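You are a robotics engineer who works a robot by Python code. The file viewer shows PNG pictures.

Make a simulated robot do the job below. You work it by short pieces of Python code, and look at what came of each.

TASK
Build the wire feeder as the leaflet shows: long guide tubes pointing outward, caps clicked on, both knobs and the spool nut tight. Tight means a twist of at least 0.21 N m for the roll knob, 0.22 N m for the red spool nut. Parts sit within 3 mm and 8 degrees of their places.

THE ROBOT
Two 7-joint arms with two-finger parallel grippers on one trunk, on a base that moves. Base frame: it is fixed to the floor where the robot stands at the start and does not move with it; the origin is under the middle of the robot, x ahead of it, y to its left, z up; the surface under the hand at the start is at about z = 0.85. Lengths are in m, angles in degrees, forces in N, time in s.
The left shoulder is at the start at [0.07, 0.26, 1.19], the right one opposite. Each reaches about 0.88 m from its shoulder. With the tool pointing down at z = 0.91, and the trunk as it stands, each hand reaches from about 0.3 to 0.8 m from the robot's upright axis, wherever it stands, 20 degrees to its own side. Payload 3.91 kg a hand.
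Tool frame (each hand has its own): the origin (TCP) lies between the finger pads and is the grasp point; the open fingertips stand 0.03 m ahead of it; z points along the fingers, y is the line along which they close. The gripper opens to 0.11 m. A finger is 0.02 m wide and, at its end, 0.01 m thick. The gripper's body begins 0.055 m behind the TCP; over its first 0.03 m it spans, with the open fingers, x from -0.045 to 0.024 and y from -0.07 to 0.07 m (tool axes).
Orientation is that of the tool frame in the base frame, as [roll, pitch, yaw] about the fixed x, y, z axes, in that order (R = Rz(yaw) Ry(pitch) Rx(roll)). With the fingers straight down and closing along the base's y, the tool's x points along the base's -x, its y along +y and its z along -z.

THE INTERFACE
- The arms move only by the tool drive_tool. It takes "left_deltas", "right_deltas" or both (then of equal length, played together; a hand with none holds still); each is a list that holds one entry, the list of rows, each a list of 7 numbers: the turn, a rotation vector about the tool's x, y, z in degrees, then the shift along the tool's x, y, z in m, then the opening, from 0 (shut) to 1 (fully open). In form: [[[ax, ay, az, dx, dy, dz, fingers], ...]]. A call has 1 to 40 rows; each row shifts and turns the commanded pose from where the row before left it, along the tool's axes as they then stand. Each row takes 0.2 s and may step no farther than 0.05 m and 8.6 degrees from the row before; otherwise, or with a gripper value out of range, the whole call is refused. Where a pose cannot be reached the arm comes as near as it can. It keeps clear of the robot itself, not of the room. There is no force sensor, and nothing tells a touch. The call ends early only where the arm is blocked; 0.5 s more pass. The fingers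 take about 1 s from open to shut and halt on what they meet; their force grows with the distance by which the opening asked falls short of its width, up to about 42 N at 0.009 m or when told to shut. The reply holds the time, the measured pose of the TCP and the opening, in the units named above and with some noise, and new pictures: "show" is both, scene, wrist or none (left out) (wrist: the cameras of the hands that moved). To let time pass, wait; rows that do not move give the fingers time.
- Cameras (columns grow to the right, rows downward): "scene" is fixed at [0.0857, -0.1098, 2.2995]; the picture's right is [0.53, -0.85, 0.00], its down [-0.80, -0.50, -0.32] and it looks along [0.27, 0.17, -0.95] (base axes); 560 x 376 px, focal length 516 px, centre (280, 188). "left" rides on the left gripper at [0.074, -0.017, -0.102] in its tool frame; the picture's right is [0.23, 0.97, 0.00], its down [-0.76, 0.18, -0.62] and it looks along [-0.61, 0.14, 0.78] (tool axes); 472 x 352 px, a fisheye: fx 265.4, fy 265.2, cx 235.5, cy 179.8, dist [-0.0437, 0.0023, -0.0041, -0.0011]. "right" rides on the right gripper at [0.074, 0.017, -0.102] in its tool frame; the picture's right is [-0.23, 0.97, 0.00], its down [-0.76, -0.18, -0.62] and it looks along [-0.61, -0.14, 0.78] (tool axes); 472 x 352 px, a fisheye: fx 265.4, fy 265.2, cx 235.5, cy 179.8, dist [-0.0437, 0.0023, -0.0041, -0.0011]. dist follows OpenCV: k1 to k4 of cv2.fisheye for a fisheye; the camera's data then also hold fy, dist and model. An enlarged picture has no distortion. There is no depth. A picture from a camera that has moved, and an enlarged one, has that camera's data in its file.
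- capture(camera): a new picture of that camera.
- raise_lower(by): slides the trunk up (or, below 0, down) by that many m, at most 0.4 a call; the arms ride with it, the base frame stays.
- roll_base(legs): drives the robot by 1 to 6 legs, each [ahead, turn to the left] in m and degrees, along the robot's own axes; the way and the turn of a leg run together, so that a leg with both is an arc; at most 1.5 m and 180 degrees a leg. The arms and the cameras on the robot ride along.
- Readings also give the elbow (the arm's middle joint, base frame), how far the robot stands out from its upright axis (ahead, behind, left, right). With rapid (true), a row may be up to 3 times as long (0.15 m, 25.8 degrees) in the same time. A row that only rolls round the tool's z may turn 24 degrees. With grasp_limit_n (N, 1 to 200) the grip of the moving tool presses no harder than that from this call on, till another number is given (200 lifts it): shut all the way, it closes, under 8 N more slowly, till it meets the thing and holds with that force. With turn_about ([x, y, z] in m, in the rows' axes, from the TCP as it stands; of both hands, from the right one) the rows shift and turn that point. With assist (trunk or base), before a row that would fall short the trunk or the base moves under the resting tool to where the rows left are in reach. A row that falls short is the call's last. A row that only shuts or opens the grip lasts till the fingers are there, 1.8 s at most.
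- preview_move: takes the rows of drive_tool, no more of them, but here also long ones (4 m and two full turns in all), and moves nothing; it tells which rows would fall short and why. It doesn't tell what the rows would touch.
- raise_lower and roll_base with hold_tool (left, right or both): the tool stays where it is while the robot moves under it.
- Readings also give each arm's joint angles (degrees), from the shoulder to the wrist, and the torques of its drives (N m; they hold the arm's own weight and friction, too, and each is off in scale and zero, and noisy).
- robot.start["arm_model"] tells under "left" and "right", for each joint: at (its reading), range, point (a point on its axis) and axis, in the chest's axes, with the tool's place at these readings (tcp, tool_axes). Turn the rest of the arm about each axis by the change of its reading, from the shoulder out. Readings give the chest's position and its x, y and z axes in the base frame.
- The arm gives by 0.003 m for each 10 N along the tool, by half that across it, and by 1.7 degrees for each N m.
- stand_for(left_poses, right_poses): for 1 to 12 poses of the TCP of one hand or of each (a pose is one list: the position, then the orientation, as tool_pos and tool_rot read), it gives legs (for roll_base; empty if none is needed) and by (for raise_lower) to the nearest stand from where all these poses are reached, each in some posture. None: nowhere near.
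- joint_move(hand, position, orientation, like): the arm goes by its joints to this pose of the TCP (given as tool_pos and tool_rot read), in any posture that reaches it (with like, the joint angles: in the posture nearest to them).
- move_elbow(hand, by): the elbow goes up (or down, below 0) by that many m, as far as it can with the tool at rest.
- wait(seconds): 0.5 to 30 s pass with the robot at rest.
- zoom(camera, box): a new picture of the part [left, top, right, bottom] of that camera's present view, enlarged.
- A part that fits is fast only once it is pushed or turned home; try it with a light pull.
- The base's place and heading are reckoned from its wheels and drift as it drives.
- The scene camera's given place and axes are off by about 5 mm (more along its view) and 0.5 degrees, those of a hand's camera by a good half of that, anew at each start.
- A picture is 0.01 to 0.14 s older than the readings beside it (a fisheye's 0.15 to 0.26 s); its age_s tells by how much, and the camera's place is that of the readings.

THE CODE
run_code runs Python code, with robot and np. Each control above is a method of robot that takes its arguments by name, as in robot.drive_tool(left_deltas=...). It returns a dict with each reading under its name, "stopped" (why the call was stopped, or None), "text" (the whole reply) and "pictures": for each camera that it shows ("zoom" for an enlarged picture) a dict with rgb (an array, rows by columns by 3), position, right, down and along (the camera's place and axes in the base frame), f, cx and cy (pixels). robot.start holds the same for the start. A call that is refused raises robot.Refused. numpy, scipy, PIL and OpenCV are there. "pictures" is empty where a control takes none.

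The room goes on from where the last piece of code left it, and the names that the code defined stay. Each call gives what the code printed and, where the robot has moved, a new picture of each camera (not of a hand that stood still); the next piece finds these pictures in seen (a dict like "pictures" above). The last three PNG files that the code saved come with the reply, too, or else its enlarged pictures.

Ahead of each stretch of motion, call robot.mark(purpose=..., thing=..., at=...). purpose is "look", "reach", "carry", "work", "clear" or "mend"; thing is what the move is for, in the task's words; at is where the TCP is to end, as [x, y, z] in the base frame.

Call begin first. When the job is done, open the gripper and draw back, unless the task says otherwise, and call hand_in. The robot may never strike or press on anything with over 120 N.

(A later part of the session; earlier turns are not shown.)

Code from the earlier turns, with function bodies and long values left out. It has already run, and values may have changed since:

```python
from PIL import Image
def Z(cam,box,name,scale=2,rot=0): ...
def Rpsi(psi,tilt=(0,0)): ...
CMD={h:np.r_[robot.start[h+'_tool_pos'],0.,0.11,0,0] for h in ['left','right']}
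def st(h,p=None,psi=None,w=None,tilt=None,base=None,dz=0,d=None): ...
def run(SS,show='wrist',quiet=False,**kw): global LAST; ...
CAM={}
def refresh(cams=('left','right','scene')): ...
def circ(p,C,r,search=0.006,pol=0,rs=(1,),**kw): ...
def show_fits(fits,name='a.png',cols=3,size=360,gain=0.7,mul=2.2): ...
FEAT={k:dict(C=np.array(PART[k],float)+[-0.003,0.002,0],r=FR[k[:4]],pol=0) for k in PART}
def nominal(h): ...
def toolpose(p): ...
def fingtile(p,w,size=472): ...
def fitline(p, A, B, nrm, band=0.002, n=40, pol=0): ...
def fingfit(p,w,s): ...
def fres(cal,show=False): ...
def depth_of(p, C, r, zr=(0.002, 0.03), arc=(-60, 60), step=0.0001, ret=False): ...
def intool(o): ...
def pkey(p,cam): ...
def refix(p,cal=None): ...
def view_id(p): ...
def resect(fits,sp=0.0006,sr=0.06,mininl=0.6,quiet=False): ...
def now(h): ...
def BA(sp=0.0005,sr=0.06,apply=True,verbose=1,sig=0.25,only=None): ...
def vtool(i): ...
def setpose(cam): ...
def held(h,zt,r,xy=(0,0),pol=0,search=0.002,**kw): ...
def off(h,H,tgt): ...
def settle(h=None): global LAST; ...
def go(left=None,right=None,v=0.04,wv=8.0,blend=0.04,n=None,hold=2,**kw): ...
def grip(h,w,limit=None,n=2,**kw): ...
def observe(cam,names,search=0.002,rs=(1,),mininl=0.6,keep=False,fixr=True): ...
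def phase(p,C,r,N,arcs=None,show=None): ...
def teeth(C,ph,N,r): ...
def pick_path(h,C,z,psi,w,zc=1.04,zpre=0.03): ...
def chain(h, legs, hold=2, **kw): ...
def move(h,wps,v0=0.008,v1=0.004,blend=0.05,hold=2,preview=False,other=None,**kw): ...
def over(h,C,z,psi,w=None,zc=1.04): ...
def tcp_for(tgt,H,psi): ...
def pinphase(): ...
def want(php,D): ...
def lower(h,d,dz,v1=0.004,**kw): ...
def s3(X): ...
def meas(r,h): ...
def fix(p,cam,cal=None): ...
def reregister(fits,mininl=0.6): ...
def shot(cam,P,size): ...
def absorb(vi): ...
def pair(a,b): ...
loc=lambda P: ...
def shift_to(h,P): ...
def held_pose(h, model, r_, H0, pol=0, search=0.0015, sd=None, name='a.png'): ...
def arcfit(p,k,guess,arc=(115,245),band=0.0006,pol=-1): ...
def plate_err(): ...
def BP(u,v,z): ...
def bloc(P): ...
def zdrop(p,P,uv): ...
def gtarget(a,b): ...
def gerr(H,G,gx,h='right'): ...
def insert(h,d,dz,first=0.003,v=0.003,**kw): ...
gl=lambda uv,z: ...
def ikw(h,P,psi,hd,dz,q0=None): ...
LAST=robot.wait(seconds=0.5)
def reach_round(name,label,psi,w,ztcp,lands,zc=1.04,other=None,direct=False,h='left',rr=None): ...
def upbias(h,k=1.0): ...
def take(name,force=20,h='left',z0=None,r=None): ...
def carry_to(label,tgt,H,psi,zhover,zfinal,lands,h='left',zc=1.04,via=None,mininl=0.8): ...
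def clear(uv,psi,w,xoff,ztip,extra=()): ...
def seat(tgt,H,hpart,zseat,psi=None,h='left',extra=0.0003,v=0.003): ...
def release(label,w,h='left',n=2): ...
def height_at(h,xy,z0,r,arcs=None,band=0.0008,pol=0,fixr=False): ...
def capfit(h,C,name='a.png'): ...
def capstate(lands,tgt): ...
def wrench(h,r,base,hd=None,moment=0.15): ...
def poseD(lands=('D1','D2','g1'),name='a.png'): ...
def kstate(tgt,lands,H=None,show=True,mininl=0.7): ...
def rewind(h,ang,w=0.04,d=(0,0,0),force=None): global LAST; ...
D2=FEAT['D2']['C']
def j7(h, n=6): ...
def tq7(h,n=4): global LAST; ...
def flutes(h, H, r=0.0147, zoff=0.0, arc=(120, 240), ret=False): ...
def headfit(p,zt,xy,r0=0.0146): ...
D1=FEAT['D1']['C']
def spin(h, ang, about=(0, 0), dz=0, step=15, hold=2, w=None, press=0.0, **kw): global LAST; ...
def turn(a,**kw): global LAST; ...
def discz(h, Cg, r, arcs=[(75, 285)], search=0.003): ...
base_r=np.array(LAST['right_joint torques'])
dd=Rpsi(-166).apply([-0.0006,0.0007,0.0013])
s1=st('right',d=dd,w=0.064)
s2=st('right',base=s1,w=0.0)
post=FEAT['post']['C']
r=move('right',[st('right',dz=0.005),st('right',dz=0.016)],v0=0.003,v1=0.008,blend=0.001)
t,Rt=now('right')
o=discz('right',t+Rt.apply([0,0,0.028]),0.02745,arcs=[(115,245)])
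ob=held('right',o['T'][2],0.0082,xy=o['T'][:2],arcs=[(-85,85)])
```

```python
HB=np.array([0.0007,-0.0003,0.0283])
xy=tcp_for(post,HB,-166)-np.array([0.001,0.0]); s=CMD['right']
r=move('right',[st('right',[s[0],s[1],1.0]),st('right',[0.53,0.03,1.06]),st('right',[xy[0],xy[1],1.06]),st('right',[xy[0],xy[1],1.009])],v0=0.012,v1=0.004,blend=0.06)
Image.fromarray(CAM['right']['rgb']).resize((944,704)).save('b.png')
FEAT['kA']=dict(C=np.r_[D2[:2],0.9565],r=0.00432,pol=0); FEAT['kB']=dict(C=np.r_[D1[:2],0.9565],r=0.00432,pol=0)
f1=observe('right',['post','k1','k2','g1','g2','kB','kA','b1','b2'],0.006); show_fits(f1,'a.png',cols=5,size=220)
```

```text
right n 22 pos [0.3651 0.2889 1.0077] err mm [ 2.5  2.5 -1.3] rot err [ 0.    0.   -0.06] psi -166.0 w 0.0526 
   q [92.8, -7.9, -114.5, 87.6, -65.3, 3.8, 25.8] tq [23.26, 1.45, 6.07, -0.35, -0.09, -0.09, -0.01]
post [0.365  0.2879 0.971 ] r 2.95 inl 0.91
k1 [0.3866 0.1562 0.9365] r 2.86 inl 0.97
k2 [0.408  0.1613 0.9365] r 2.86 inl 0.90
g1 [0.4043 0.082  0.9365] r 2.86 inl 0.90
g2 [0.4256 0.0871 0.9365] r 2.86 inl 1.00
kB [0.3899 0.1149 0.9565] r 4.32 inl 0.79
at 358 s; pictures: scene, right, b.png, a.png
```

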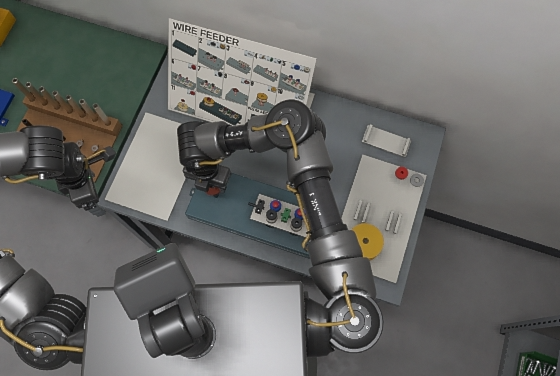

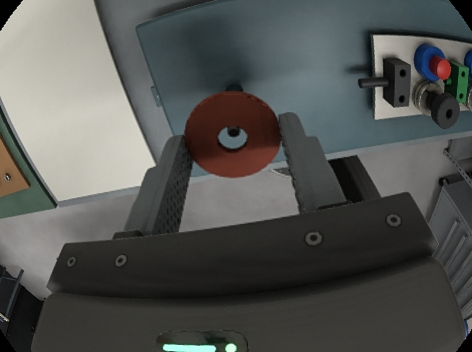

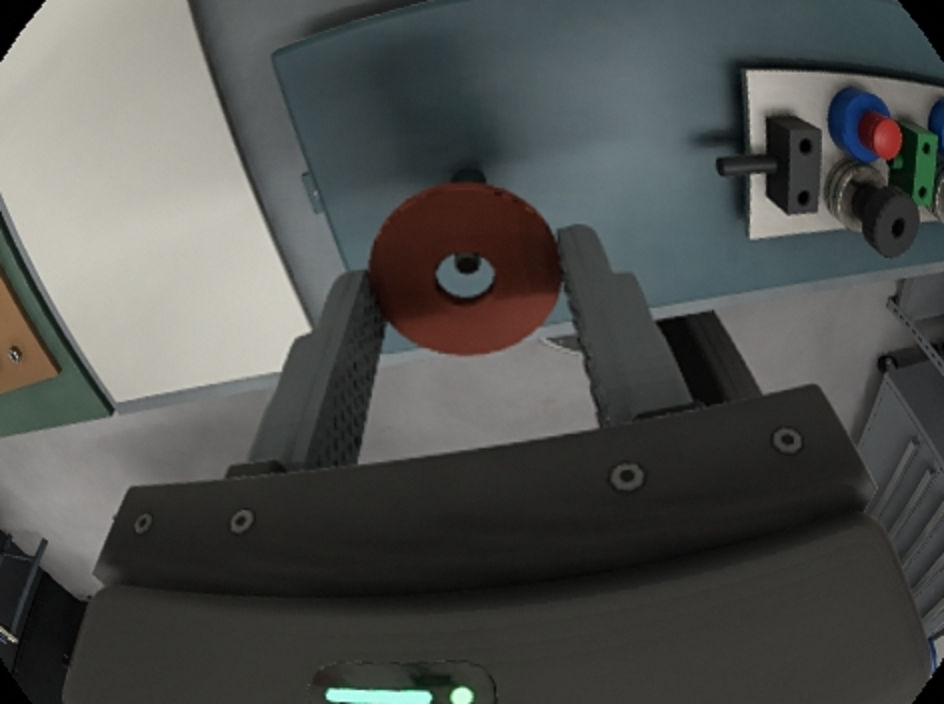

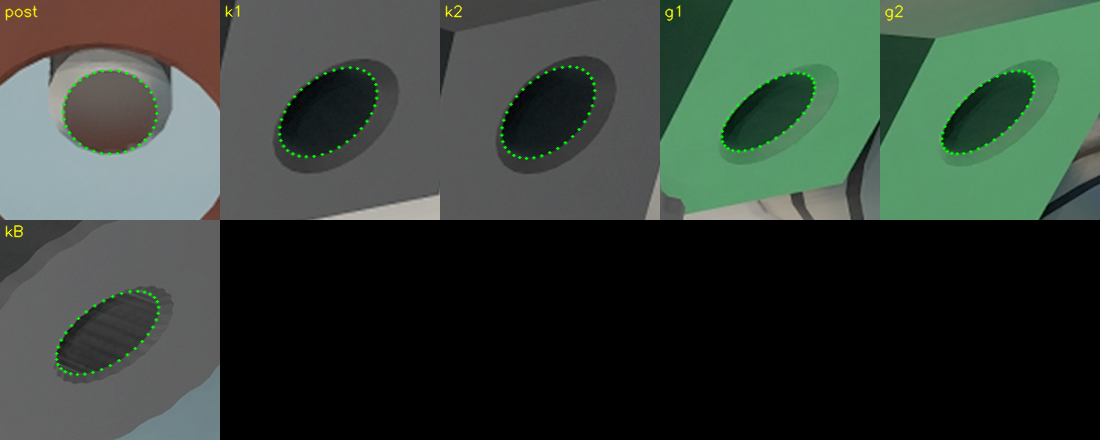

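```python
PL=['post','k1','k2','g1','g2','kB']
t,Rt=resect(f1,sp=0.0015,mininl=0.7); d=off('right',HB,post)
base_r=np.array(LAST['right_joint torques']); print('bias',np.round((t-CMD['right'][:3])*1e3,2))
s1=st('right',d=d,dz=-0.006); s2=st('right',base=s1,dz=-0.012); s3=st('right',base=s1,dz=-0.030)
r=move('right',[s1,s2,s3],v0=0.003,v1=0.004,blend=0.002)
f1=observe('right',PL,0.003); show_fits(f1,'a.png',cols=6,size=180); t,Rt=resect(f1,sp=0.0015,mininl=0.7)
o=discz('right',t+Rt.apply(HB),0.02745,arcs=[(115,245)]); d=off('right',HB,post); print(wrench('right',LAST,base_r))
Z('right',[150,70,330,210],'b.png',scale=2)
```

```text
resect {'post': 0.05, 'k1': 0.05, 'k2': 0.08, 'g1': 0.02, 'g2': 0.03, 'kB': 0.04} d [-0.02  0.03 -0.09] [-0.8  -1.18 -0.01]
   tool [ 364.3   286.78 1008.07] - cmd [ 1.72  0.39 -0.93] rot [ 0.01 -0.16  0.06]
part [364.83 287.22 979.77] to go [-0.64 -0.37]
bias [ 1.72  0.39 -0.93]
right n 8 pos [0.3642 0.2868 0.9723] err mm [ 2.3  0.8 -0.7] rot err [ 0.1  -0.1  -0.06] psi -166.0 w 0.0526 
   q [88.8, -8.6, -116.8, 84.6, -63.3, 1.3, 23.8] tq [23.08, 2.49, 5.14, -1.15, -0.59, -0.22, -0.06]
post [0.365 0.289 0.971] r 2.95 inl 0.78
k1 [0.3866 0.1573 0.9365] r 2.86 inl 1.00
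k2 [0.408  0.1624 0.9365] r 2.86 inl 0.99
resect {'post': 0.03, 'k1': 0.01, 'k2': 0.03} d [-0.07  0.01 -0.08] [-0.92 -2.17 -0.13]
   tool [362.9  285.89 972.27] - cmd [ 0.96 -0.13 -0.73] rot [-0.   -0.1   0.07]
disc in tool [ 0.23 -0.46 28.55] world [362.97 286.37 943.72] inl 0.95
part [363.46 286.33 943.97] to go [0.73 0.52]
[ 1.17 -1.68 -1.12  0.01  0.08  0.05]
at 359 s; pictures: scene, right, a.png, b.png
```

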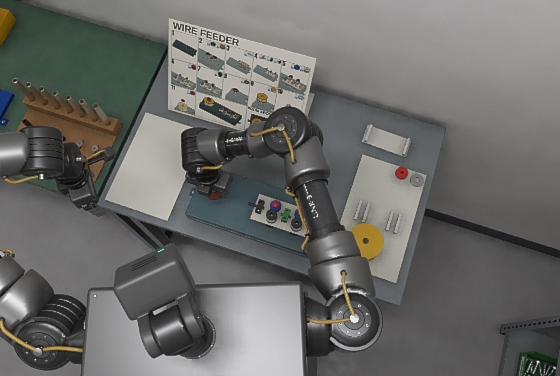

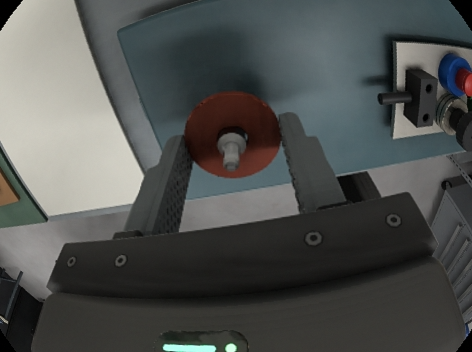

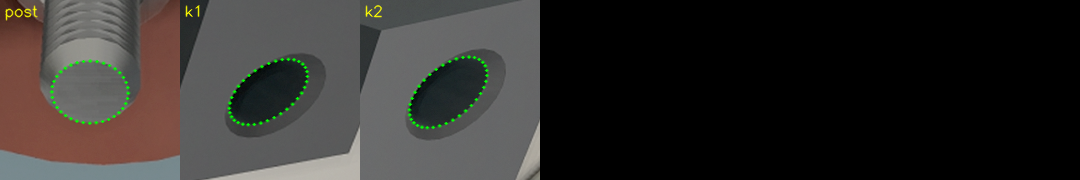

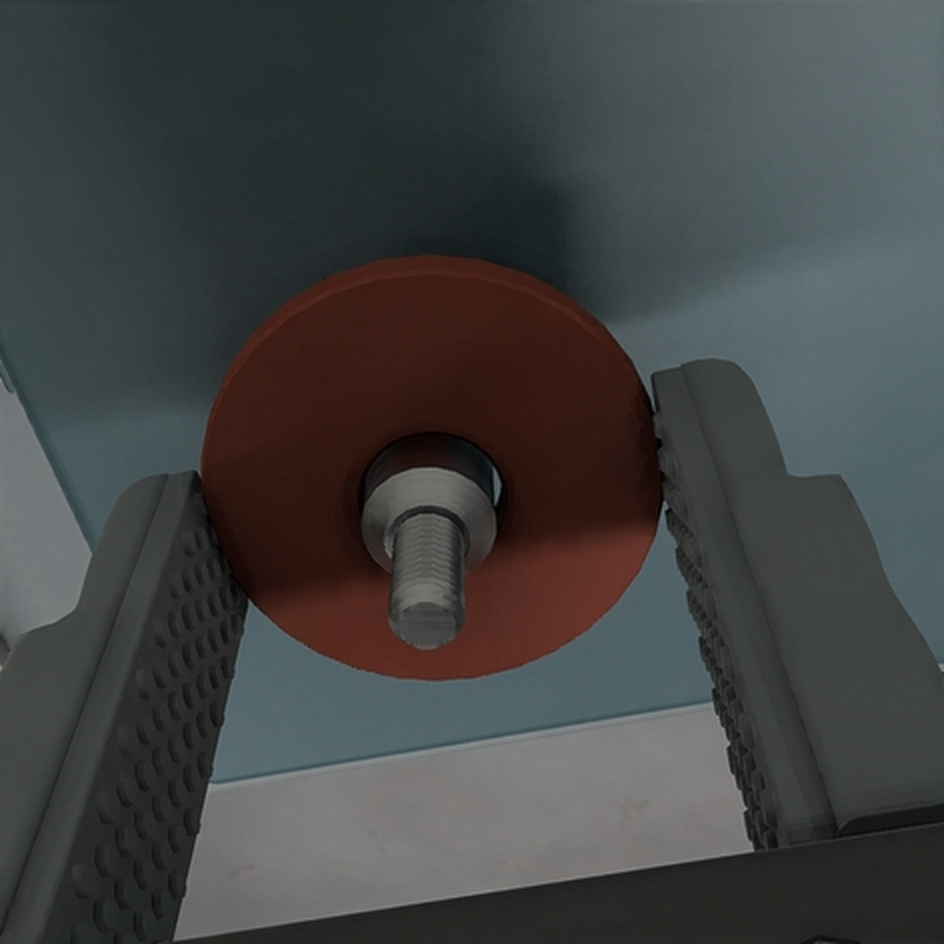

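```python
s1=st('right',d=d*1.1,dz=-0.006); s3=st('right',base=s1,dz=-0.0326)
r=move('right',[s1,s3],v0=0.004,v1=0.003,blend=0.002)
f1=observe('right',PL,0.003); show_fits(f1,'a.png',cols=6,size=180); t,Rt=resect(f1,sp=0.0015,mininl=0.7)
o=discz('right',t+Rt.apply(HB),0.02745,arcs=[(115,245)]); d=off('right',HB,post); print(wrench('right',LAST,base_r))
Z('right',[150,70,330,250],'b.png',scale=2)
```

```text
right n 8 pos [0.3645 0.2872 0.9341] err mm [ 1.8  0.6 -0.3] rot err [-0.1  -0.2  -0.16] psi -166.0 w 0.0526 
   q [84.9, -10.0, -120.6, 79.9, -59.8, 0.1, 21.2] tq [22.94, 2.04, 4.42, -1.49, -0.5, -0.51, -0.04]
post [0.3662 0.2885 0.971 ] r 2.95 inl 0.47
k1 [0.3863 0.1573 0.9365] r 2.86 inl 0.49
k2 [0.4077 0.1625 0.9365] r 2.86 inl 0.37
Traceback (most recent call last):
  File "code157", line 3, in <module>
    f1=observe('right',PL,0.003); show_fits(f1,'a.png',cols=6,size=180); t,Rt=resect(f1,sp=0.0015,mininl=0.7)
                                                                              ~~~~~~^^^^^^^^^^^^^^^^^^^^^^^^^
  File "code28", line 22, in resect
    p=next(iter(fits.values()))['p']; cam=p['cam']; pos0,R0_=p['raw0']; k=CAL[cam]
      ~~~~^^^^^^^^^^^^^^^^^^^^^
StopIteration
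at 361 s; pictures: scene, right, a.png
```

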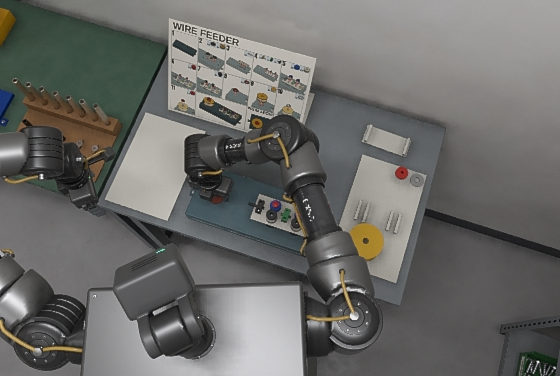

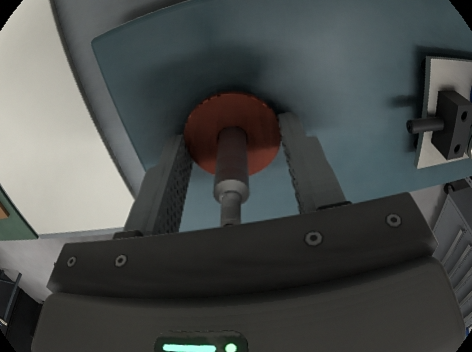

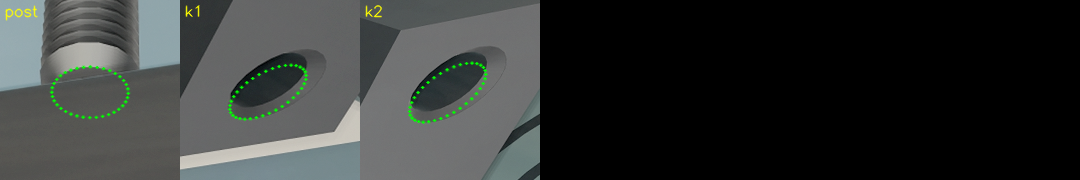

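```python
f1=observe('right',['k1','k2'],0.005); show_fits(f1,'a.png',cols=6,size=180)
try:
    t,Rt=resect(f1,sp=0.0015,mininl=0.6)
except StopIteration: t,Rt=now('right')
o=discz('right',t+Rt.apply(HB),0.02745,arcs=[(105,165),(195,255)]); print(wrench('right',LAST,base_r))
Z('right',[150,70,330,250],'b.png',scale=2)
```

```text
k1 [0.3876 0.1582 0.9365] r 2.86 inl 0.74
k2 [0.4087 0.1632 0.9365] r 2.86 inl 0.81
resect {'k1': 0.01, 'k2': 0.01} d [-0.01  0.   -0.  ] [-1.46 -1.7   1.14]
   tool [362.9  286.21 934.46] - cmd [ 0.16 -0.38  0.06] rot [ 0.12 -0.16 -0.12]
disc in tool [-0.05 -0.54 28.85] world [362.63 286.76 905.61] inl 0.82
[ 2.07 -1.09 -3.76 -0.07  0.01  0.03]
at 361 s; pictures: a.png, b.png
```

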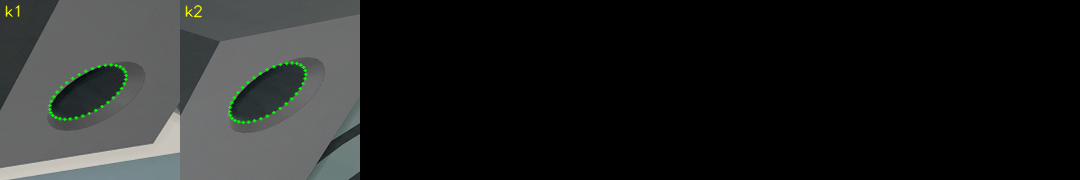

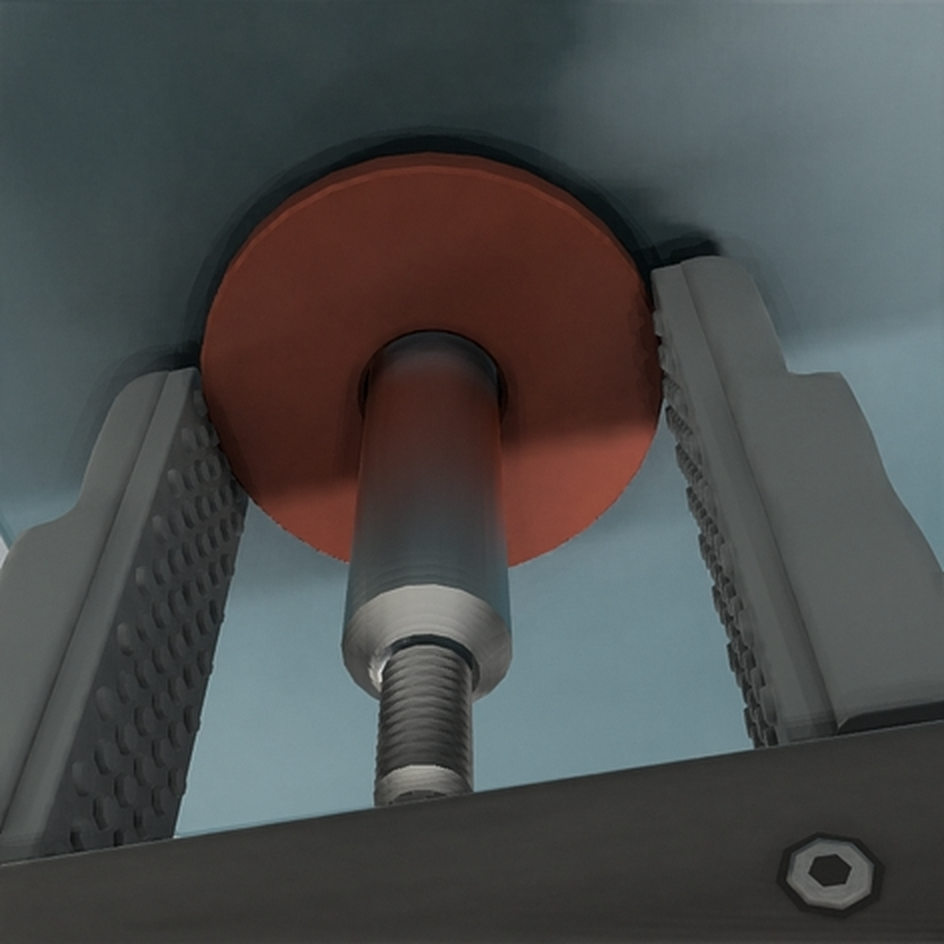

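```python
s1=st('right',dz=-0.0007); 
robot.mark(purpose='clear',thing='brake disc',at=[float(post[0]),float(post[1]),0.934])
s2=st('right',base=s1,w=0.068)
r=run({'right':np.array([s1,s1,s2,s2])}); CAM['right']=r['pictures']['right']
Z('right',[150,70,330,250],'a.png',scale=1)
t,Rt=now('right'); o=discz('right',t+Rt.apply(HB),0.02745,arcs=[(85,165),(195,275)])
BP_R=np.array([0.0014,0.0001,-0.0008])   # bias of the right hand over the post
BM_R=np.array([0.0012,0.0,0.0008])
C=FEAT['spool']['C']; P_=C[:2]-BM_R[:2]; s=CMD['right']
robot.mark(purpose='reach',thing='spool',at=[float(C[0]),float(C[1]),0.890])
r=move('right',[st('right',[s[0],s[1],1.045],w=0.075),st('right',[P_[0],P_[1],1.03],w=0.11),st('right',[P_[0],P_[1],0.941],w=0.11)],v0=0.012,v1=0.005,blend=0.035)
Image.fromarray(CAM['right']['rgb']).resize((944,704)).save('b.png')
t,Rt=now('right'); o=discz('right',C,0.0500,arcs=[(75,285)],search=0.004)
ob=held('right',o['T'][2],0.0082,xy=o['T'][:2]); print(np.round(ob['T']*1e3,2),ob['r'],ob['inl'])
```

```text
right n 4 pos [0.3651 0.2867 0.933 ] err mm [ 2.4  0.1 -0.7] rot err [0.1  0.1  0.14] psi -166.0 w 0.0685 
   q [84.8, -9.9, -120.6, 79.9, -59.8, -0.3, 21.4] tq [23.31, -0.63, 5.89, -0.24, -0.11, -0.08, -0.03]
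disc in tool [-2.22 -1.17 30.93] world [364.48 289.13 903.02] inl 0.87
right n 20 pos [ 0.4774 -0.1393  0.9402] err mm [ 2.5 -0.8 -0.8] rot err [0.1  0.1  0.14] psi -166.0 w 0.1093 
   q [83.9, 61.5, -125.8, 127.6, -56.8, -26.2, -10.8] tq [14.3, 2.64, 4.24, 2.15, -0.2, -0.06, -0.1]
disc in tool [-0.25 -0.13 38.03] world [ 477.25 -137.6   902.44] inl 0.96
[ 0.03 -0.13 38.03] 0.008157602452352041 0.8833333333333333
at 366 s; pictures: scene, right, a.png, b.png
```

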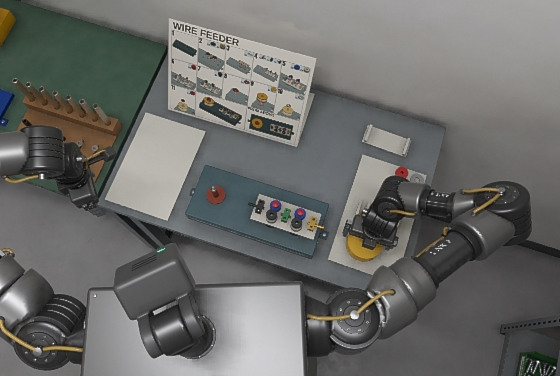

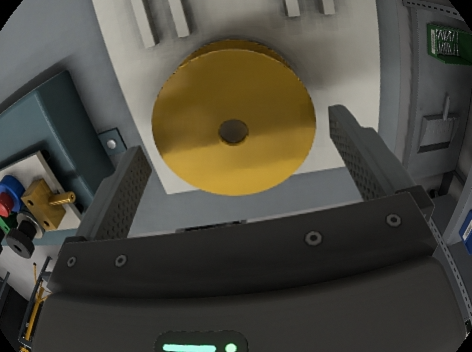

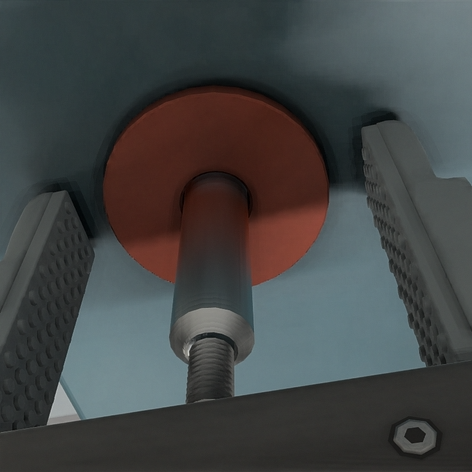

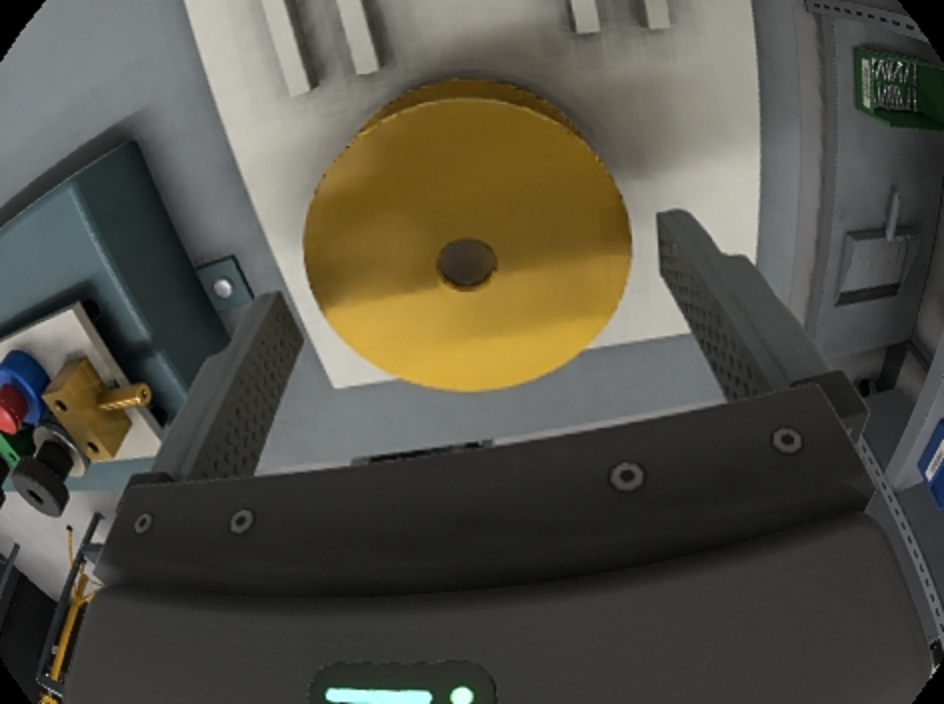

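```python
base_r=np.array(LAST['right_joint torques'])
s1=st('right',dz=-0.02); s3=st('right',dz=-0.0508)
r=move('right',[s1,s3],v0=0.006,v1=0.004,blend=0.002)
t,Rt=now('right'); o=discz('right',t+Rt.apply([0,0,-0.0127]),0.0500,arcs=[(-70,70),(110,140),(220,250)],search=0.004)
ob=held('right',o['T'][2],0.0082,xy=o['T'][:2]); print(np.round(ob['T']*1e3,2),ob['r'],ob['inl']); print(wrench('right',LAST,base_r))
Image.fromarray(CAM['right']['rgb']).resize((944,704)).save('b.png')
```

```text
right n 8 pos [ 0.4774 -0.1401  0.8905] err mm [ 2.5 -1.6  0.3] rot err [0.1  0.1  0.14] psi -166.0 w 0.1093 
   q [73.2, 60.2, -121.4, 120.3, -51.5, -29.0, -17.6] tq [14.28, 5.55, 4.16, 2.89, -0.09, 0.0, -0.14]
disc in tool [  0.34  -0.66 -12.46] world [ 477.87 -136.6   902.75] inl 0.66
[  0.82  -0.62 -12.47] 0.008145371217175845 0.7583333333333333
[-0.85 -0.78  2.83  0.26 -0.18  0.01]
at 368 s; pictures: scene, right, b.png
```

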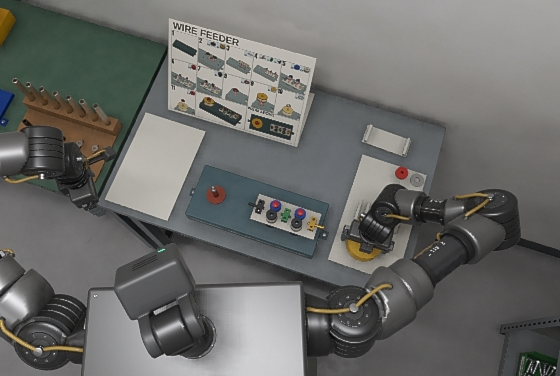

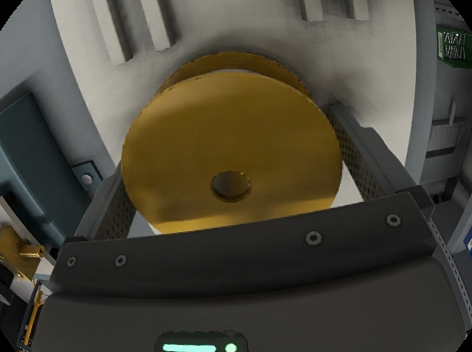

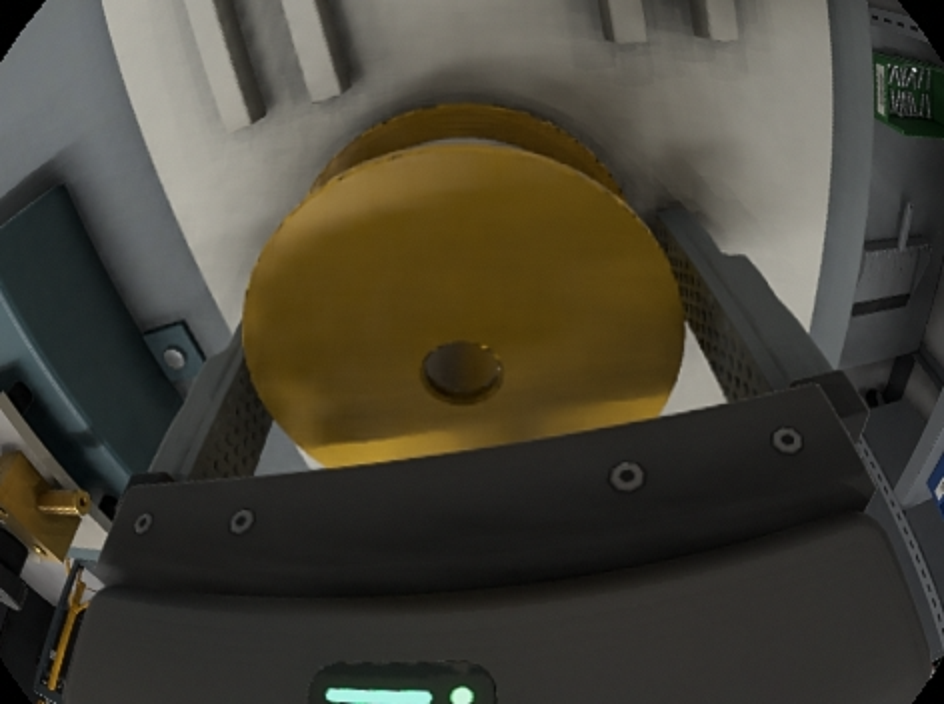

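```python
s1=st('right',dz=-0.0004,w=0.0)
r=run({'right':np.array([s1,s1,s1])},grasp_limit_n=32); CAM['right']=r['pictures']['right']
def spoolpose(show='a.png'):
    t,Rt=now('right'); ot=discz('right',t+Rt.apply([0,0,-0.0127]),0.0500,arcs=[(105,135),(225,255),(-100,100)],search=0.003)
    ob=held('right',-0.0127,0.0082,xy=ot['T'][:2]); 
    ol=held('right',0.0300,0.05,xy=ot['T'][:2],arcs=[(-40,40)],fixr=True)
    print('bore',np.round(ob['T']*1e3,2),round(ob['r']*1e3,2),ob['inl'],'lower flange',np.round(ol['T']*1e3,2),ol['inl'])
    if show: show_fits({'t':ot,'b':ob,'l':ol},show,cols=3,size=400)
    return ob['T']
HS=spoolpose()
```

```text
right n 3 pos [ 0.4778 -0.1398  0.8904] err mm [ 2.9 -1.3  0.6] rot err [0.1  0.1  0.14] psi -166.0 w 0.099 
   q [73.1, 60.1, -121.4, 120.3, -51.5, -29.1, -17.6] tq [12.71, 5.87, 4.59, 3.08, 0.81, 0.03, -0.14]
disc in tool [  0.2   -0.15 -12.27] world [ 478.23 -136.81  902.49] inl 0.68
bore [  1.     0.02 -12.7 ] 8.11 0.8 lower flange [ 0.04 -0.09 30.  ] 0.7407407407407407
t [ 0.4786 -0.1368  0.9029] r 49.76 inl 0.68
b [ 0.479  -0.1368  0.9029] r 8.11 inl 0.80
l [ 0.4781 -0.1368  0.8602] r 50.00 inl 0.74
at 369 s; pictures: scene, right, a.png
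```

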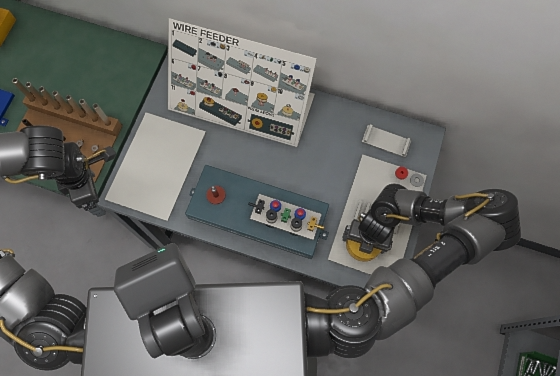

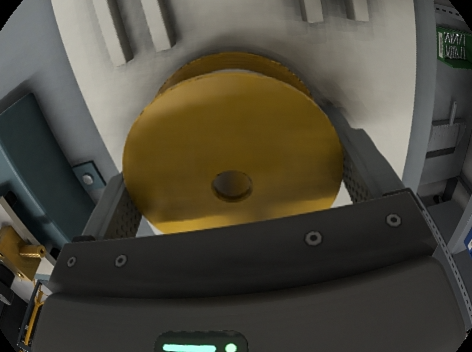

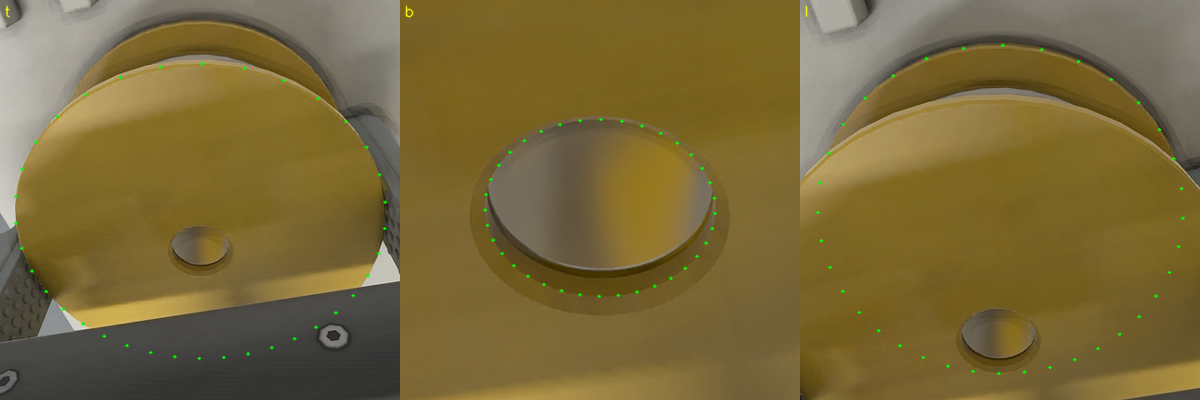

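```python
HS=np.array([0.0003,-0.0001,0.0329])   # centre of the spool's underside, tool frame
robot.mark(purpose='carry',thing='spool',at=[float(post[0]),float(post[1]),0.938])
xy=tcp_for(post,HS,-166)-BP_R[:2]; s=CMD['right']
r=move('right',[st('right',[s[0],s[1],1.055]),st('right',[xy[0],xy[1],1.055]),st('right',[xy[0],xy[1],1.011])],v0=0.006,v1=0.004,blend=0.05)
Image.fromarray(CAM['right']['rgb']).resize((944,704)).save('b.png')
f1=observe('right',['k1','k2','g1','g2','kB'],0.005); t,Rt=resect(f1,sp=0.0015,mininl=0.7)
spoolpose(); d=off('right',HS,post)
```

```text
right n 22 pos [0.3634 0.287  1.0104] err mm [ 0.9  0.4 -0.6] rot err [0.1  0.   0.14] psi -166.0 w 0.099 
   q [91.4, -7.3, -112.2, 87.7, -67.6, 2.2, 25.4] tq [26.81, 1.24, 8.99, -1.05, -0.08, 0.08, -0.13]
resect {'k1': 0.0, 'k2': 0.02, 'g1': 0.0, 'g2': 0.0, 'kB': 0.02} d [-0.01 -0.01 -0.02] [-1.28 -1.89 -0.64]
   tool [ 363.08  286.11 1010.23] - cmd [ 0.55 -0.47 -0.77] rot [ 0.21 -0.02  0.16]
disc in tool [  0.24  -0.13 -12.34] world [ 363.3   286.25 1022.57] inl 0.66
bore [  1.01   0.01 -12.7 ] 8.12 0.8833333333333333 lower flange [ 0.44  0.1  30.  ] 0.8518518518518519
t [0.3636 0.2862 1.0229] r 49.80 inl 0.66
b [0.3641 0.2863 1.0229] r 8.12 inl 0.88
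l [0.3635 0.2862 0.9802] r 50.00 inl 0.85
part [363.3  286.4  977.33] to go [0.89 0.46]
at 375 s; pictures: scene, right, b.png, a.png
```

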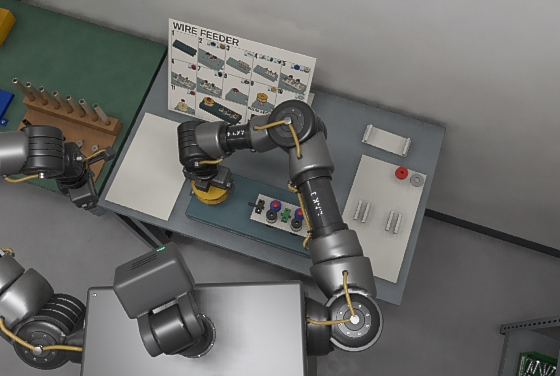

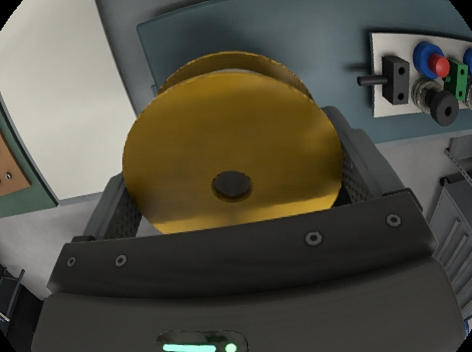

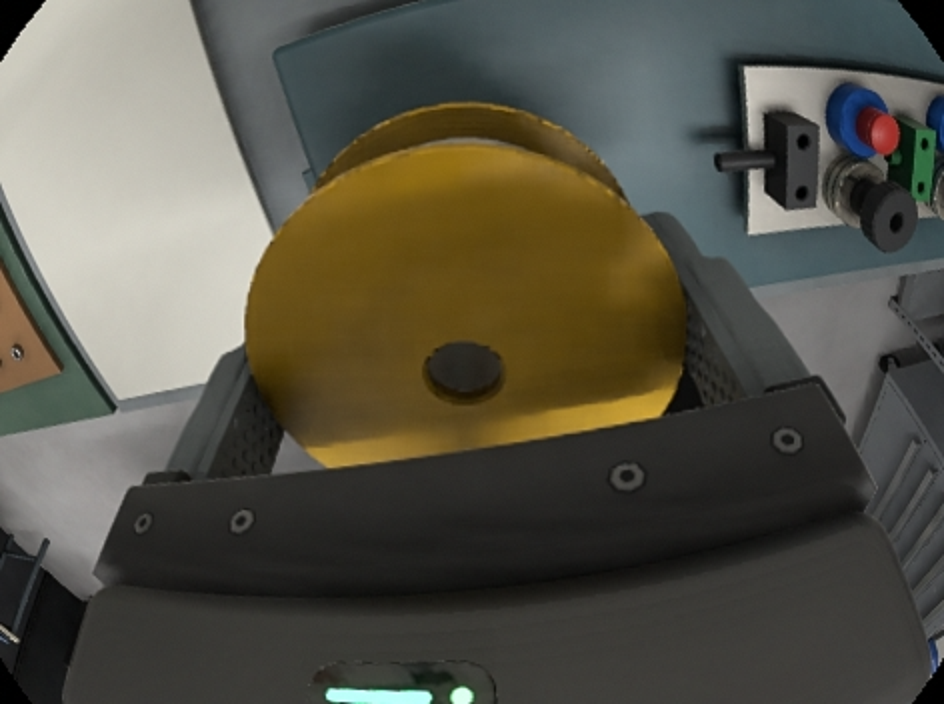

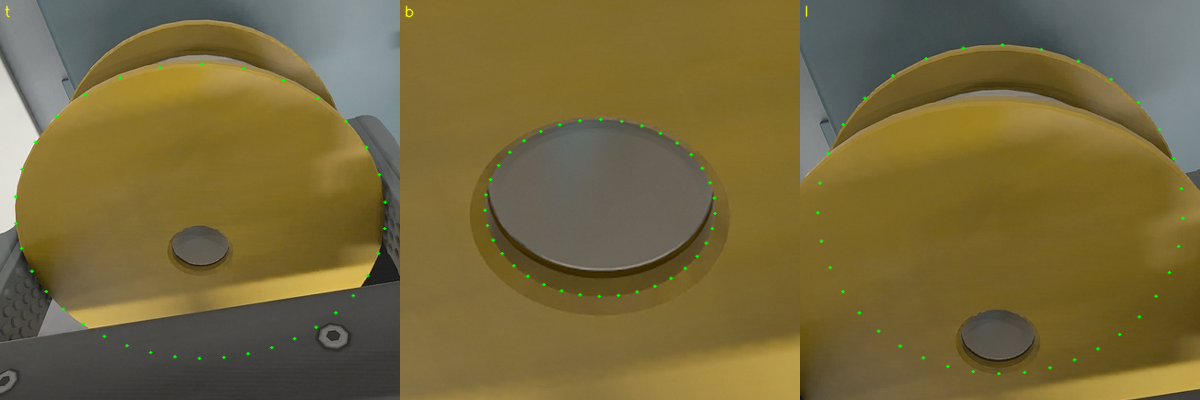

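```python
base_r=np.array(LAST['right_joint torques'])
s1=st('right',d=d,dz=-0.006); s3=st('right',base=s1,d=np.array([0.0004,0.0003]),dz=-0.030)
r=move('right',[s1,s3],v0=0.003,v1=0.004,blend=0.002)
f1=observe('right',['k1','k2'],0.005); t,Rt=resect(f1,sp=0.0015,mininl=0.7)
spoolpose(); d=off('right',HS,post); print(wrench('right',LAST,base_r))
```

```text
right n 8 pos [0.3654 0.2872 0.9733] err mm [ 1.6 -0.1 -1.7] rot err [ 0.   -0.    0.04] psi -166.0 w 0.099 
   q [87.5, -8.1, -114.8, 83.8, -65.4, 0.1, 22.6] tq [27.96, 1.25, 8.7, -1.56, -0.09, -0.21, -0.1]
resect {'k1': 0.02, 'k2': 0.02} d [-0.01 -0.   -0.01] [-1.21 -1.75  0.33]
   tool [364.25 287.08 974.29] - cmd [ 0.44 -0.26 -0.71] rot [ 0.05 -0.06  0.02]
disc in tool [  0.27  -0.1  -12.3 ] world [364.5  287.23 986.59] inl 0.61
bore [  1.02   0.01 -12.7 ] 8.12 0.9 lower flange [ 0.44  0.06 30.  ] 0.8518518518518519
t [0.3648 0.2872 0.987 ] r 49.78 inl 0.61
b [0.3653 0.2873 0.987 ] r 8.12 inl 0.90
l [0.3647 0.2871 0.9443] r 50.00 inl 0.85
part [364.47 287.27 941.39] to go [-0.29 -0.41]
[ 1.29  0.12  0.23 -0.03 -0.02 -0.03]
at 377 s; pictures: scene, right, a.png
```

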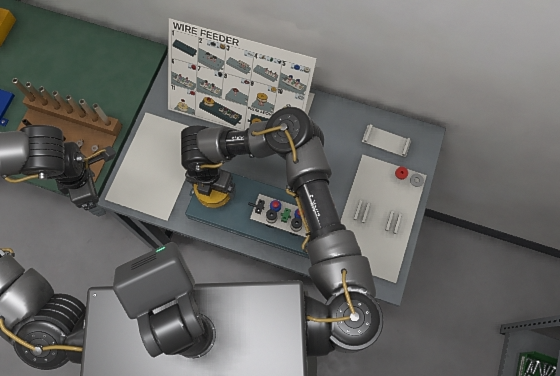

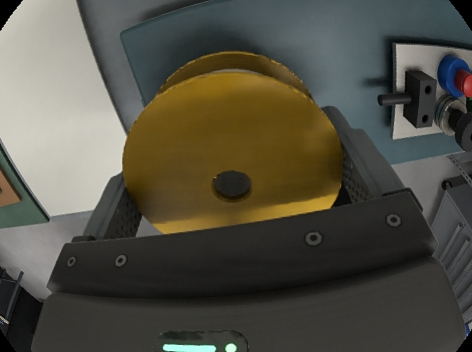

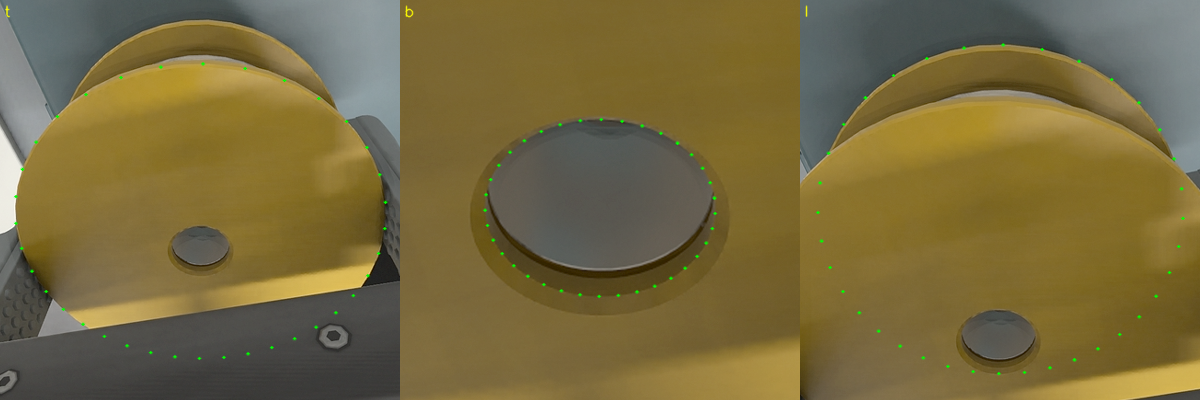

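```python
s1=st('right',d=np.array([0.0001,-0.0001]),dz=-0.015); s3=st('right',d=np.array([0.0003,-0.0001]),dz=-0.0378)
r=move('right',[s1,s3],v0=0.004,v1=0.0025,blend=0.002)
f1=observe('right',['post','k1','k2'],0.005); show_fits(f1,'b.png',cols=3,size=250)
try: t,Rt=resect(f1,sp=0.0015,mininl=0.65)
except StopIteration: pass
spoolpose(None); d=off('right',HS,post); print(wrench('right',LAST,base_r))
Z('right',[150,110,330,250],'a.png',scale=2)
```

```text
right n 8 pos [0.364  0.2877 0.938 ] err mm [-0.1  0.5  0.8] rot err [0.1  0.1  0.04] psi -166.0 w 0.099 
   q [84.4, -9.1, -118.0, 80.3, -62.2, -1.2, 20.6] tq [28.2, 1.94, 7.04, -1.6, -0.65, -0.65, 0.0]
post [0.3686 0.2889 0.971 ] r 2.95 inl 0.41
k1 [0.3862 0.1572 0.9365] r 2.86 inl 0.81
k2 [0.4075 0.1624 0.9365] r 2.86 inl 0.90
resect {'k1': 0.03, 'k2': 0.03} d [-0.   -0.01 -0.01] [-0.6  -2.04  0.24]
   tool [364.34 286.59 937.65] - cmd [ 0.23 -0.64  0.45] rot [0.13 0.01 0.06]
disc in tool [  0.27  -0.14 -12.31] world [364.57 286.77 949.96] inl 0.63
bore [  0.92   0.3  -12.7 ] 8.4 0.48333333333333334 lower flange [ 0.42  0.13 30.  ] 0.7037037037037037
part [364.6  286.84 904.75] to go [-0.41  0.02]
[ 2.52 -1.57 -2.16 -0.1  -0.17 -0.12]
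at 378 s; pictures: scene, right, b.png, a.png
```

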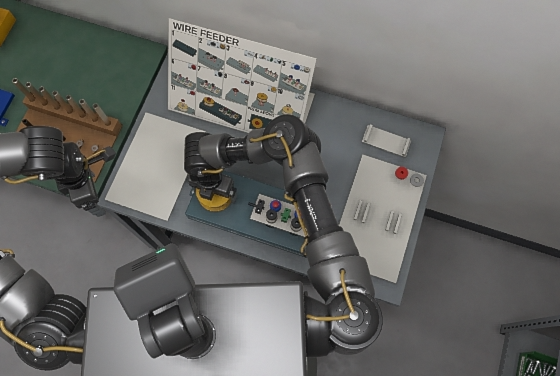

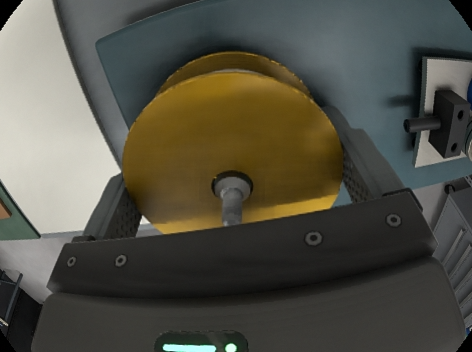

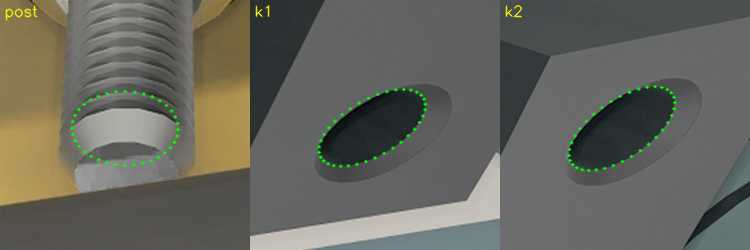

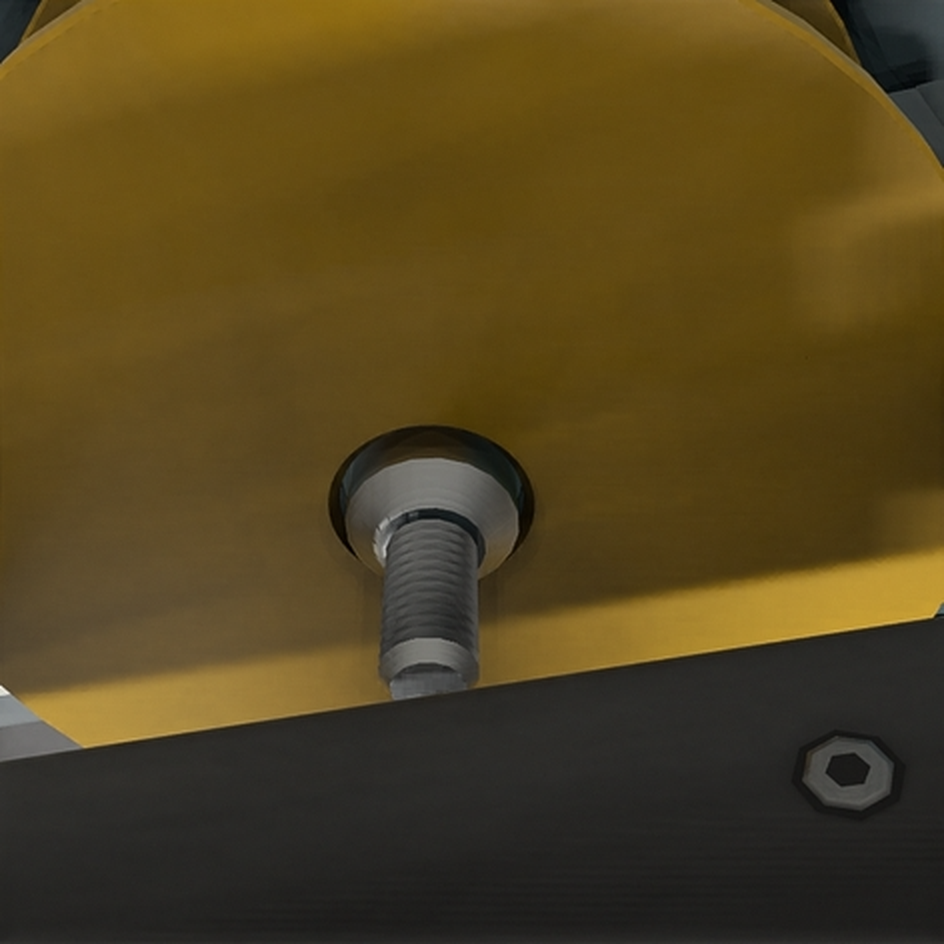

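```python
release('spool',0.11,h='right')
t,Rt=now('right'); ot=discz('right',t+Rt.apply([0,0,-0.0127]),0.0500,arcs=[(105,135),(225,255),(-100,100)],search=0.003)
refresh(['scene'])
out={}
p=shot('scene',np.array([0.7277,-0.179,0.862]),0.028)
o=circ(p,np.array([0.7277,-0.179,0.862]),0.0205,0.003,0,rs=(0.95,0.975,1,1.025,1.05),arcs=[(95,265)]); out['wO']=o
oi=circ(p,o['C'],0.0082,0.001,0,rs=(1,1.04,1.08)); out['wI']=oi
p=shot('scene',np.array([0.719,-0.129,0.876]),0.026)
o=circ(p,np.array([0.719,-0.129,0.876]),0.0195,0.003,0,rs=(0.95,0.975,1,1.025,1.05),arcs=[(95,265)]); out['nO']=o
oi=circ(p,o['C'],0.00434,0.001,0); out['nI']=oi
show_fits(out,'a.png',cols=2,size=450)
print(robot.start['arm_model']['right'])
```

```text
right n 2 pos [0.3671 0.2876 0.9369] err mm [ 3.   0.4 -0.3] rot err [0.1  0.1  0.14] psi -166.0 w 0.1099 
   q [84.3, -9.1, -118.0, 80.0, -62.3, -1.1, 20.4] tq [22.01, -0.34, 5.83, -0.68, -0.07, 0.0, -0.09]
disc in tool [ -1.01  -0.65 -11.59] world [366.86 288.74 947.17] inl 0.68
wO [ 0.7287 -0.1781  0.862 ] r 20.13 inl 0.82
wI [ 0.729  -0.1781  0.862 ] r 8.77 inl 0.97
nO [ 0.7189 -0.1291  0.876 ] r 18.91 inl 0.40
nI [ 0.7192 -0.1291  0.876 ] r 4.38 inl 0.78
{'at': [132.2, -1.0, -106.85, 94.94, -68.13, 40.51, -172.46], 'range': [[-66.0, 170.0], [-23.0, 147.0], [-147.0, 147.0], [2.0, 144.0], [-84.0, 84.0], [-115.0, 115.0], [-172.0, 172.0]], 'point': [[0.0698, -0.188, 0.0001], [0.0698, -0.2604, 0.0], [0.1539, -0.2584, 0.0763], [0.3557, -0.2241, 0.2472], [0.4064, -0.0001, 0.2017], [0.4564, 0.0065, 0.1428], [0.4564, 0.0066, 0.0878]], 'axis': [[0.0, -1.0, -0.0002], [0.6718, 0.0001, -0.7407], [0.7406, 0.0174, 0.6717], [-0.6467, 0.2897, 0.7056], [0.7536, 0.0997, 0.6498], [-0.1315, 0.9913, 0.0003], [0.0002, 0.0003, -1.0]], 'slides': [False, False, False, False,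 False, False, False], 'tcp': [0.4564, 0.0066, -0.0472], 'tool_axes': [[-1.0, -0.0002, -0.0002], [-0.0002, 1.0, 0.0003], [0.0002, 0.0003, -1.0]]}
at 379 s; pictures: scene, right, a.png
```

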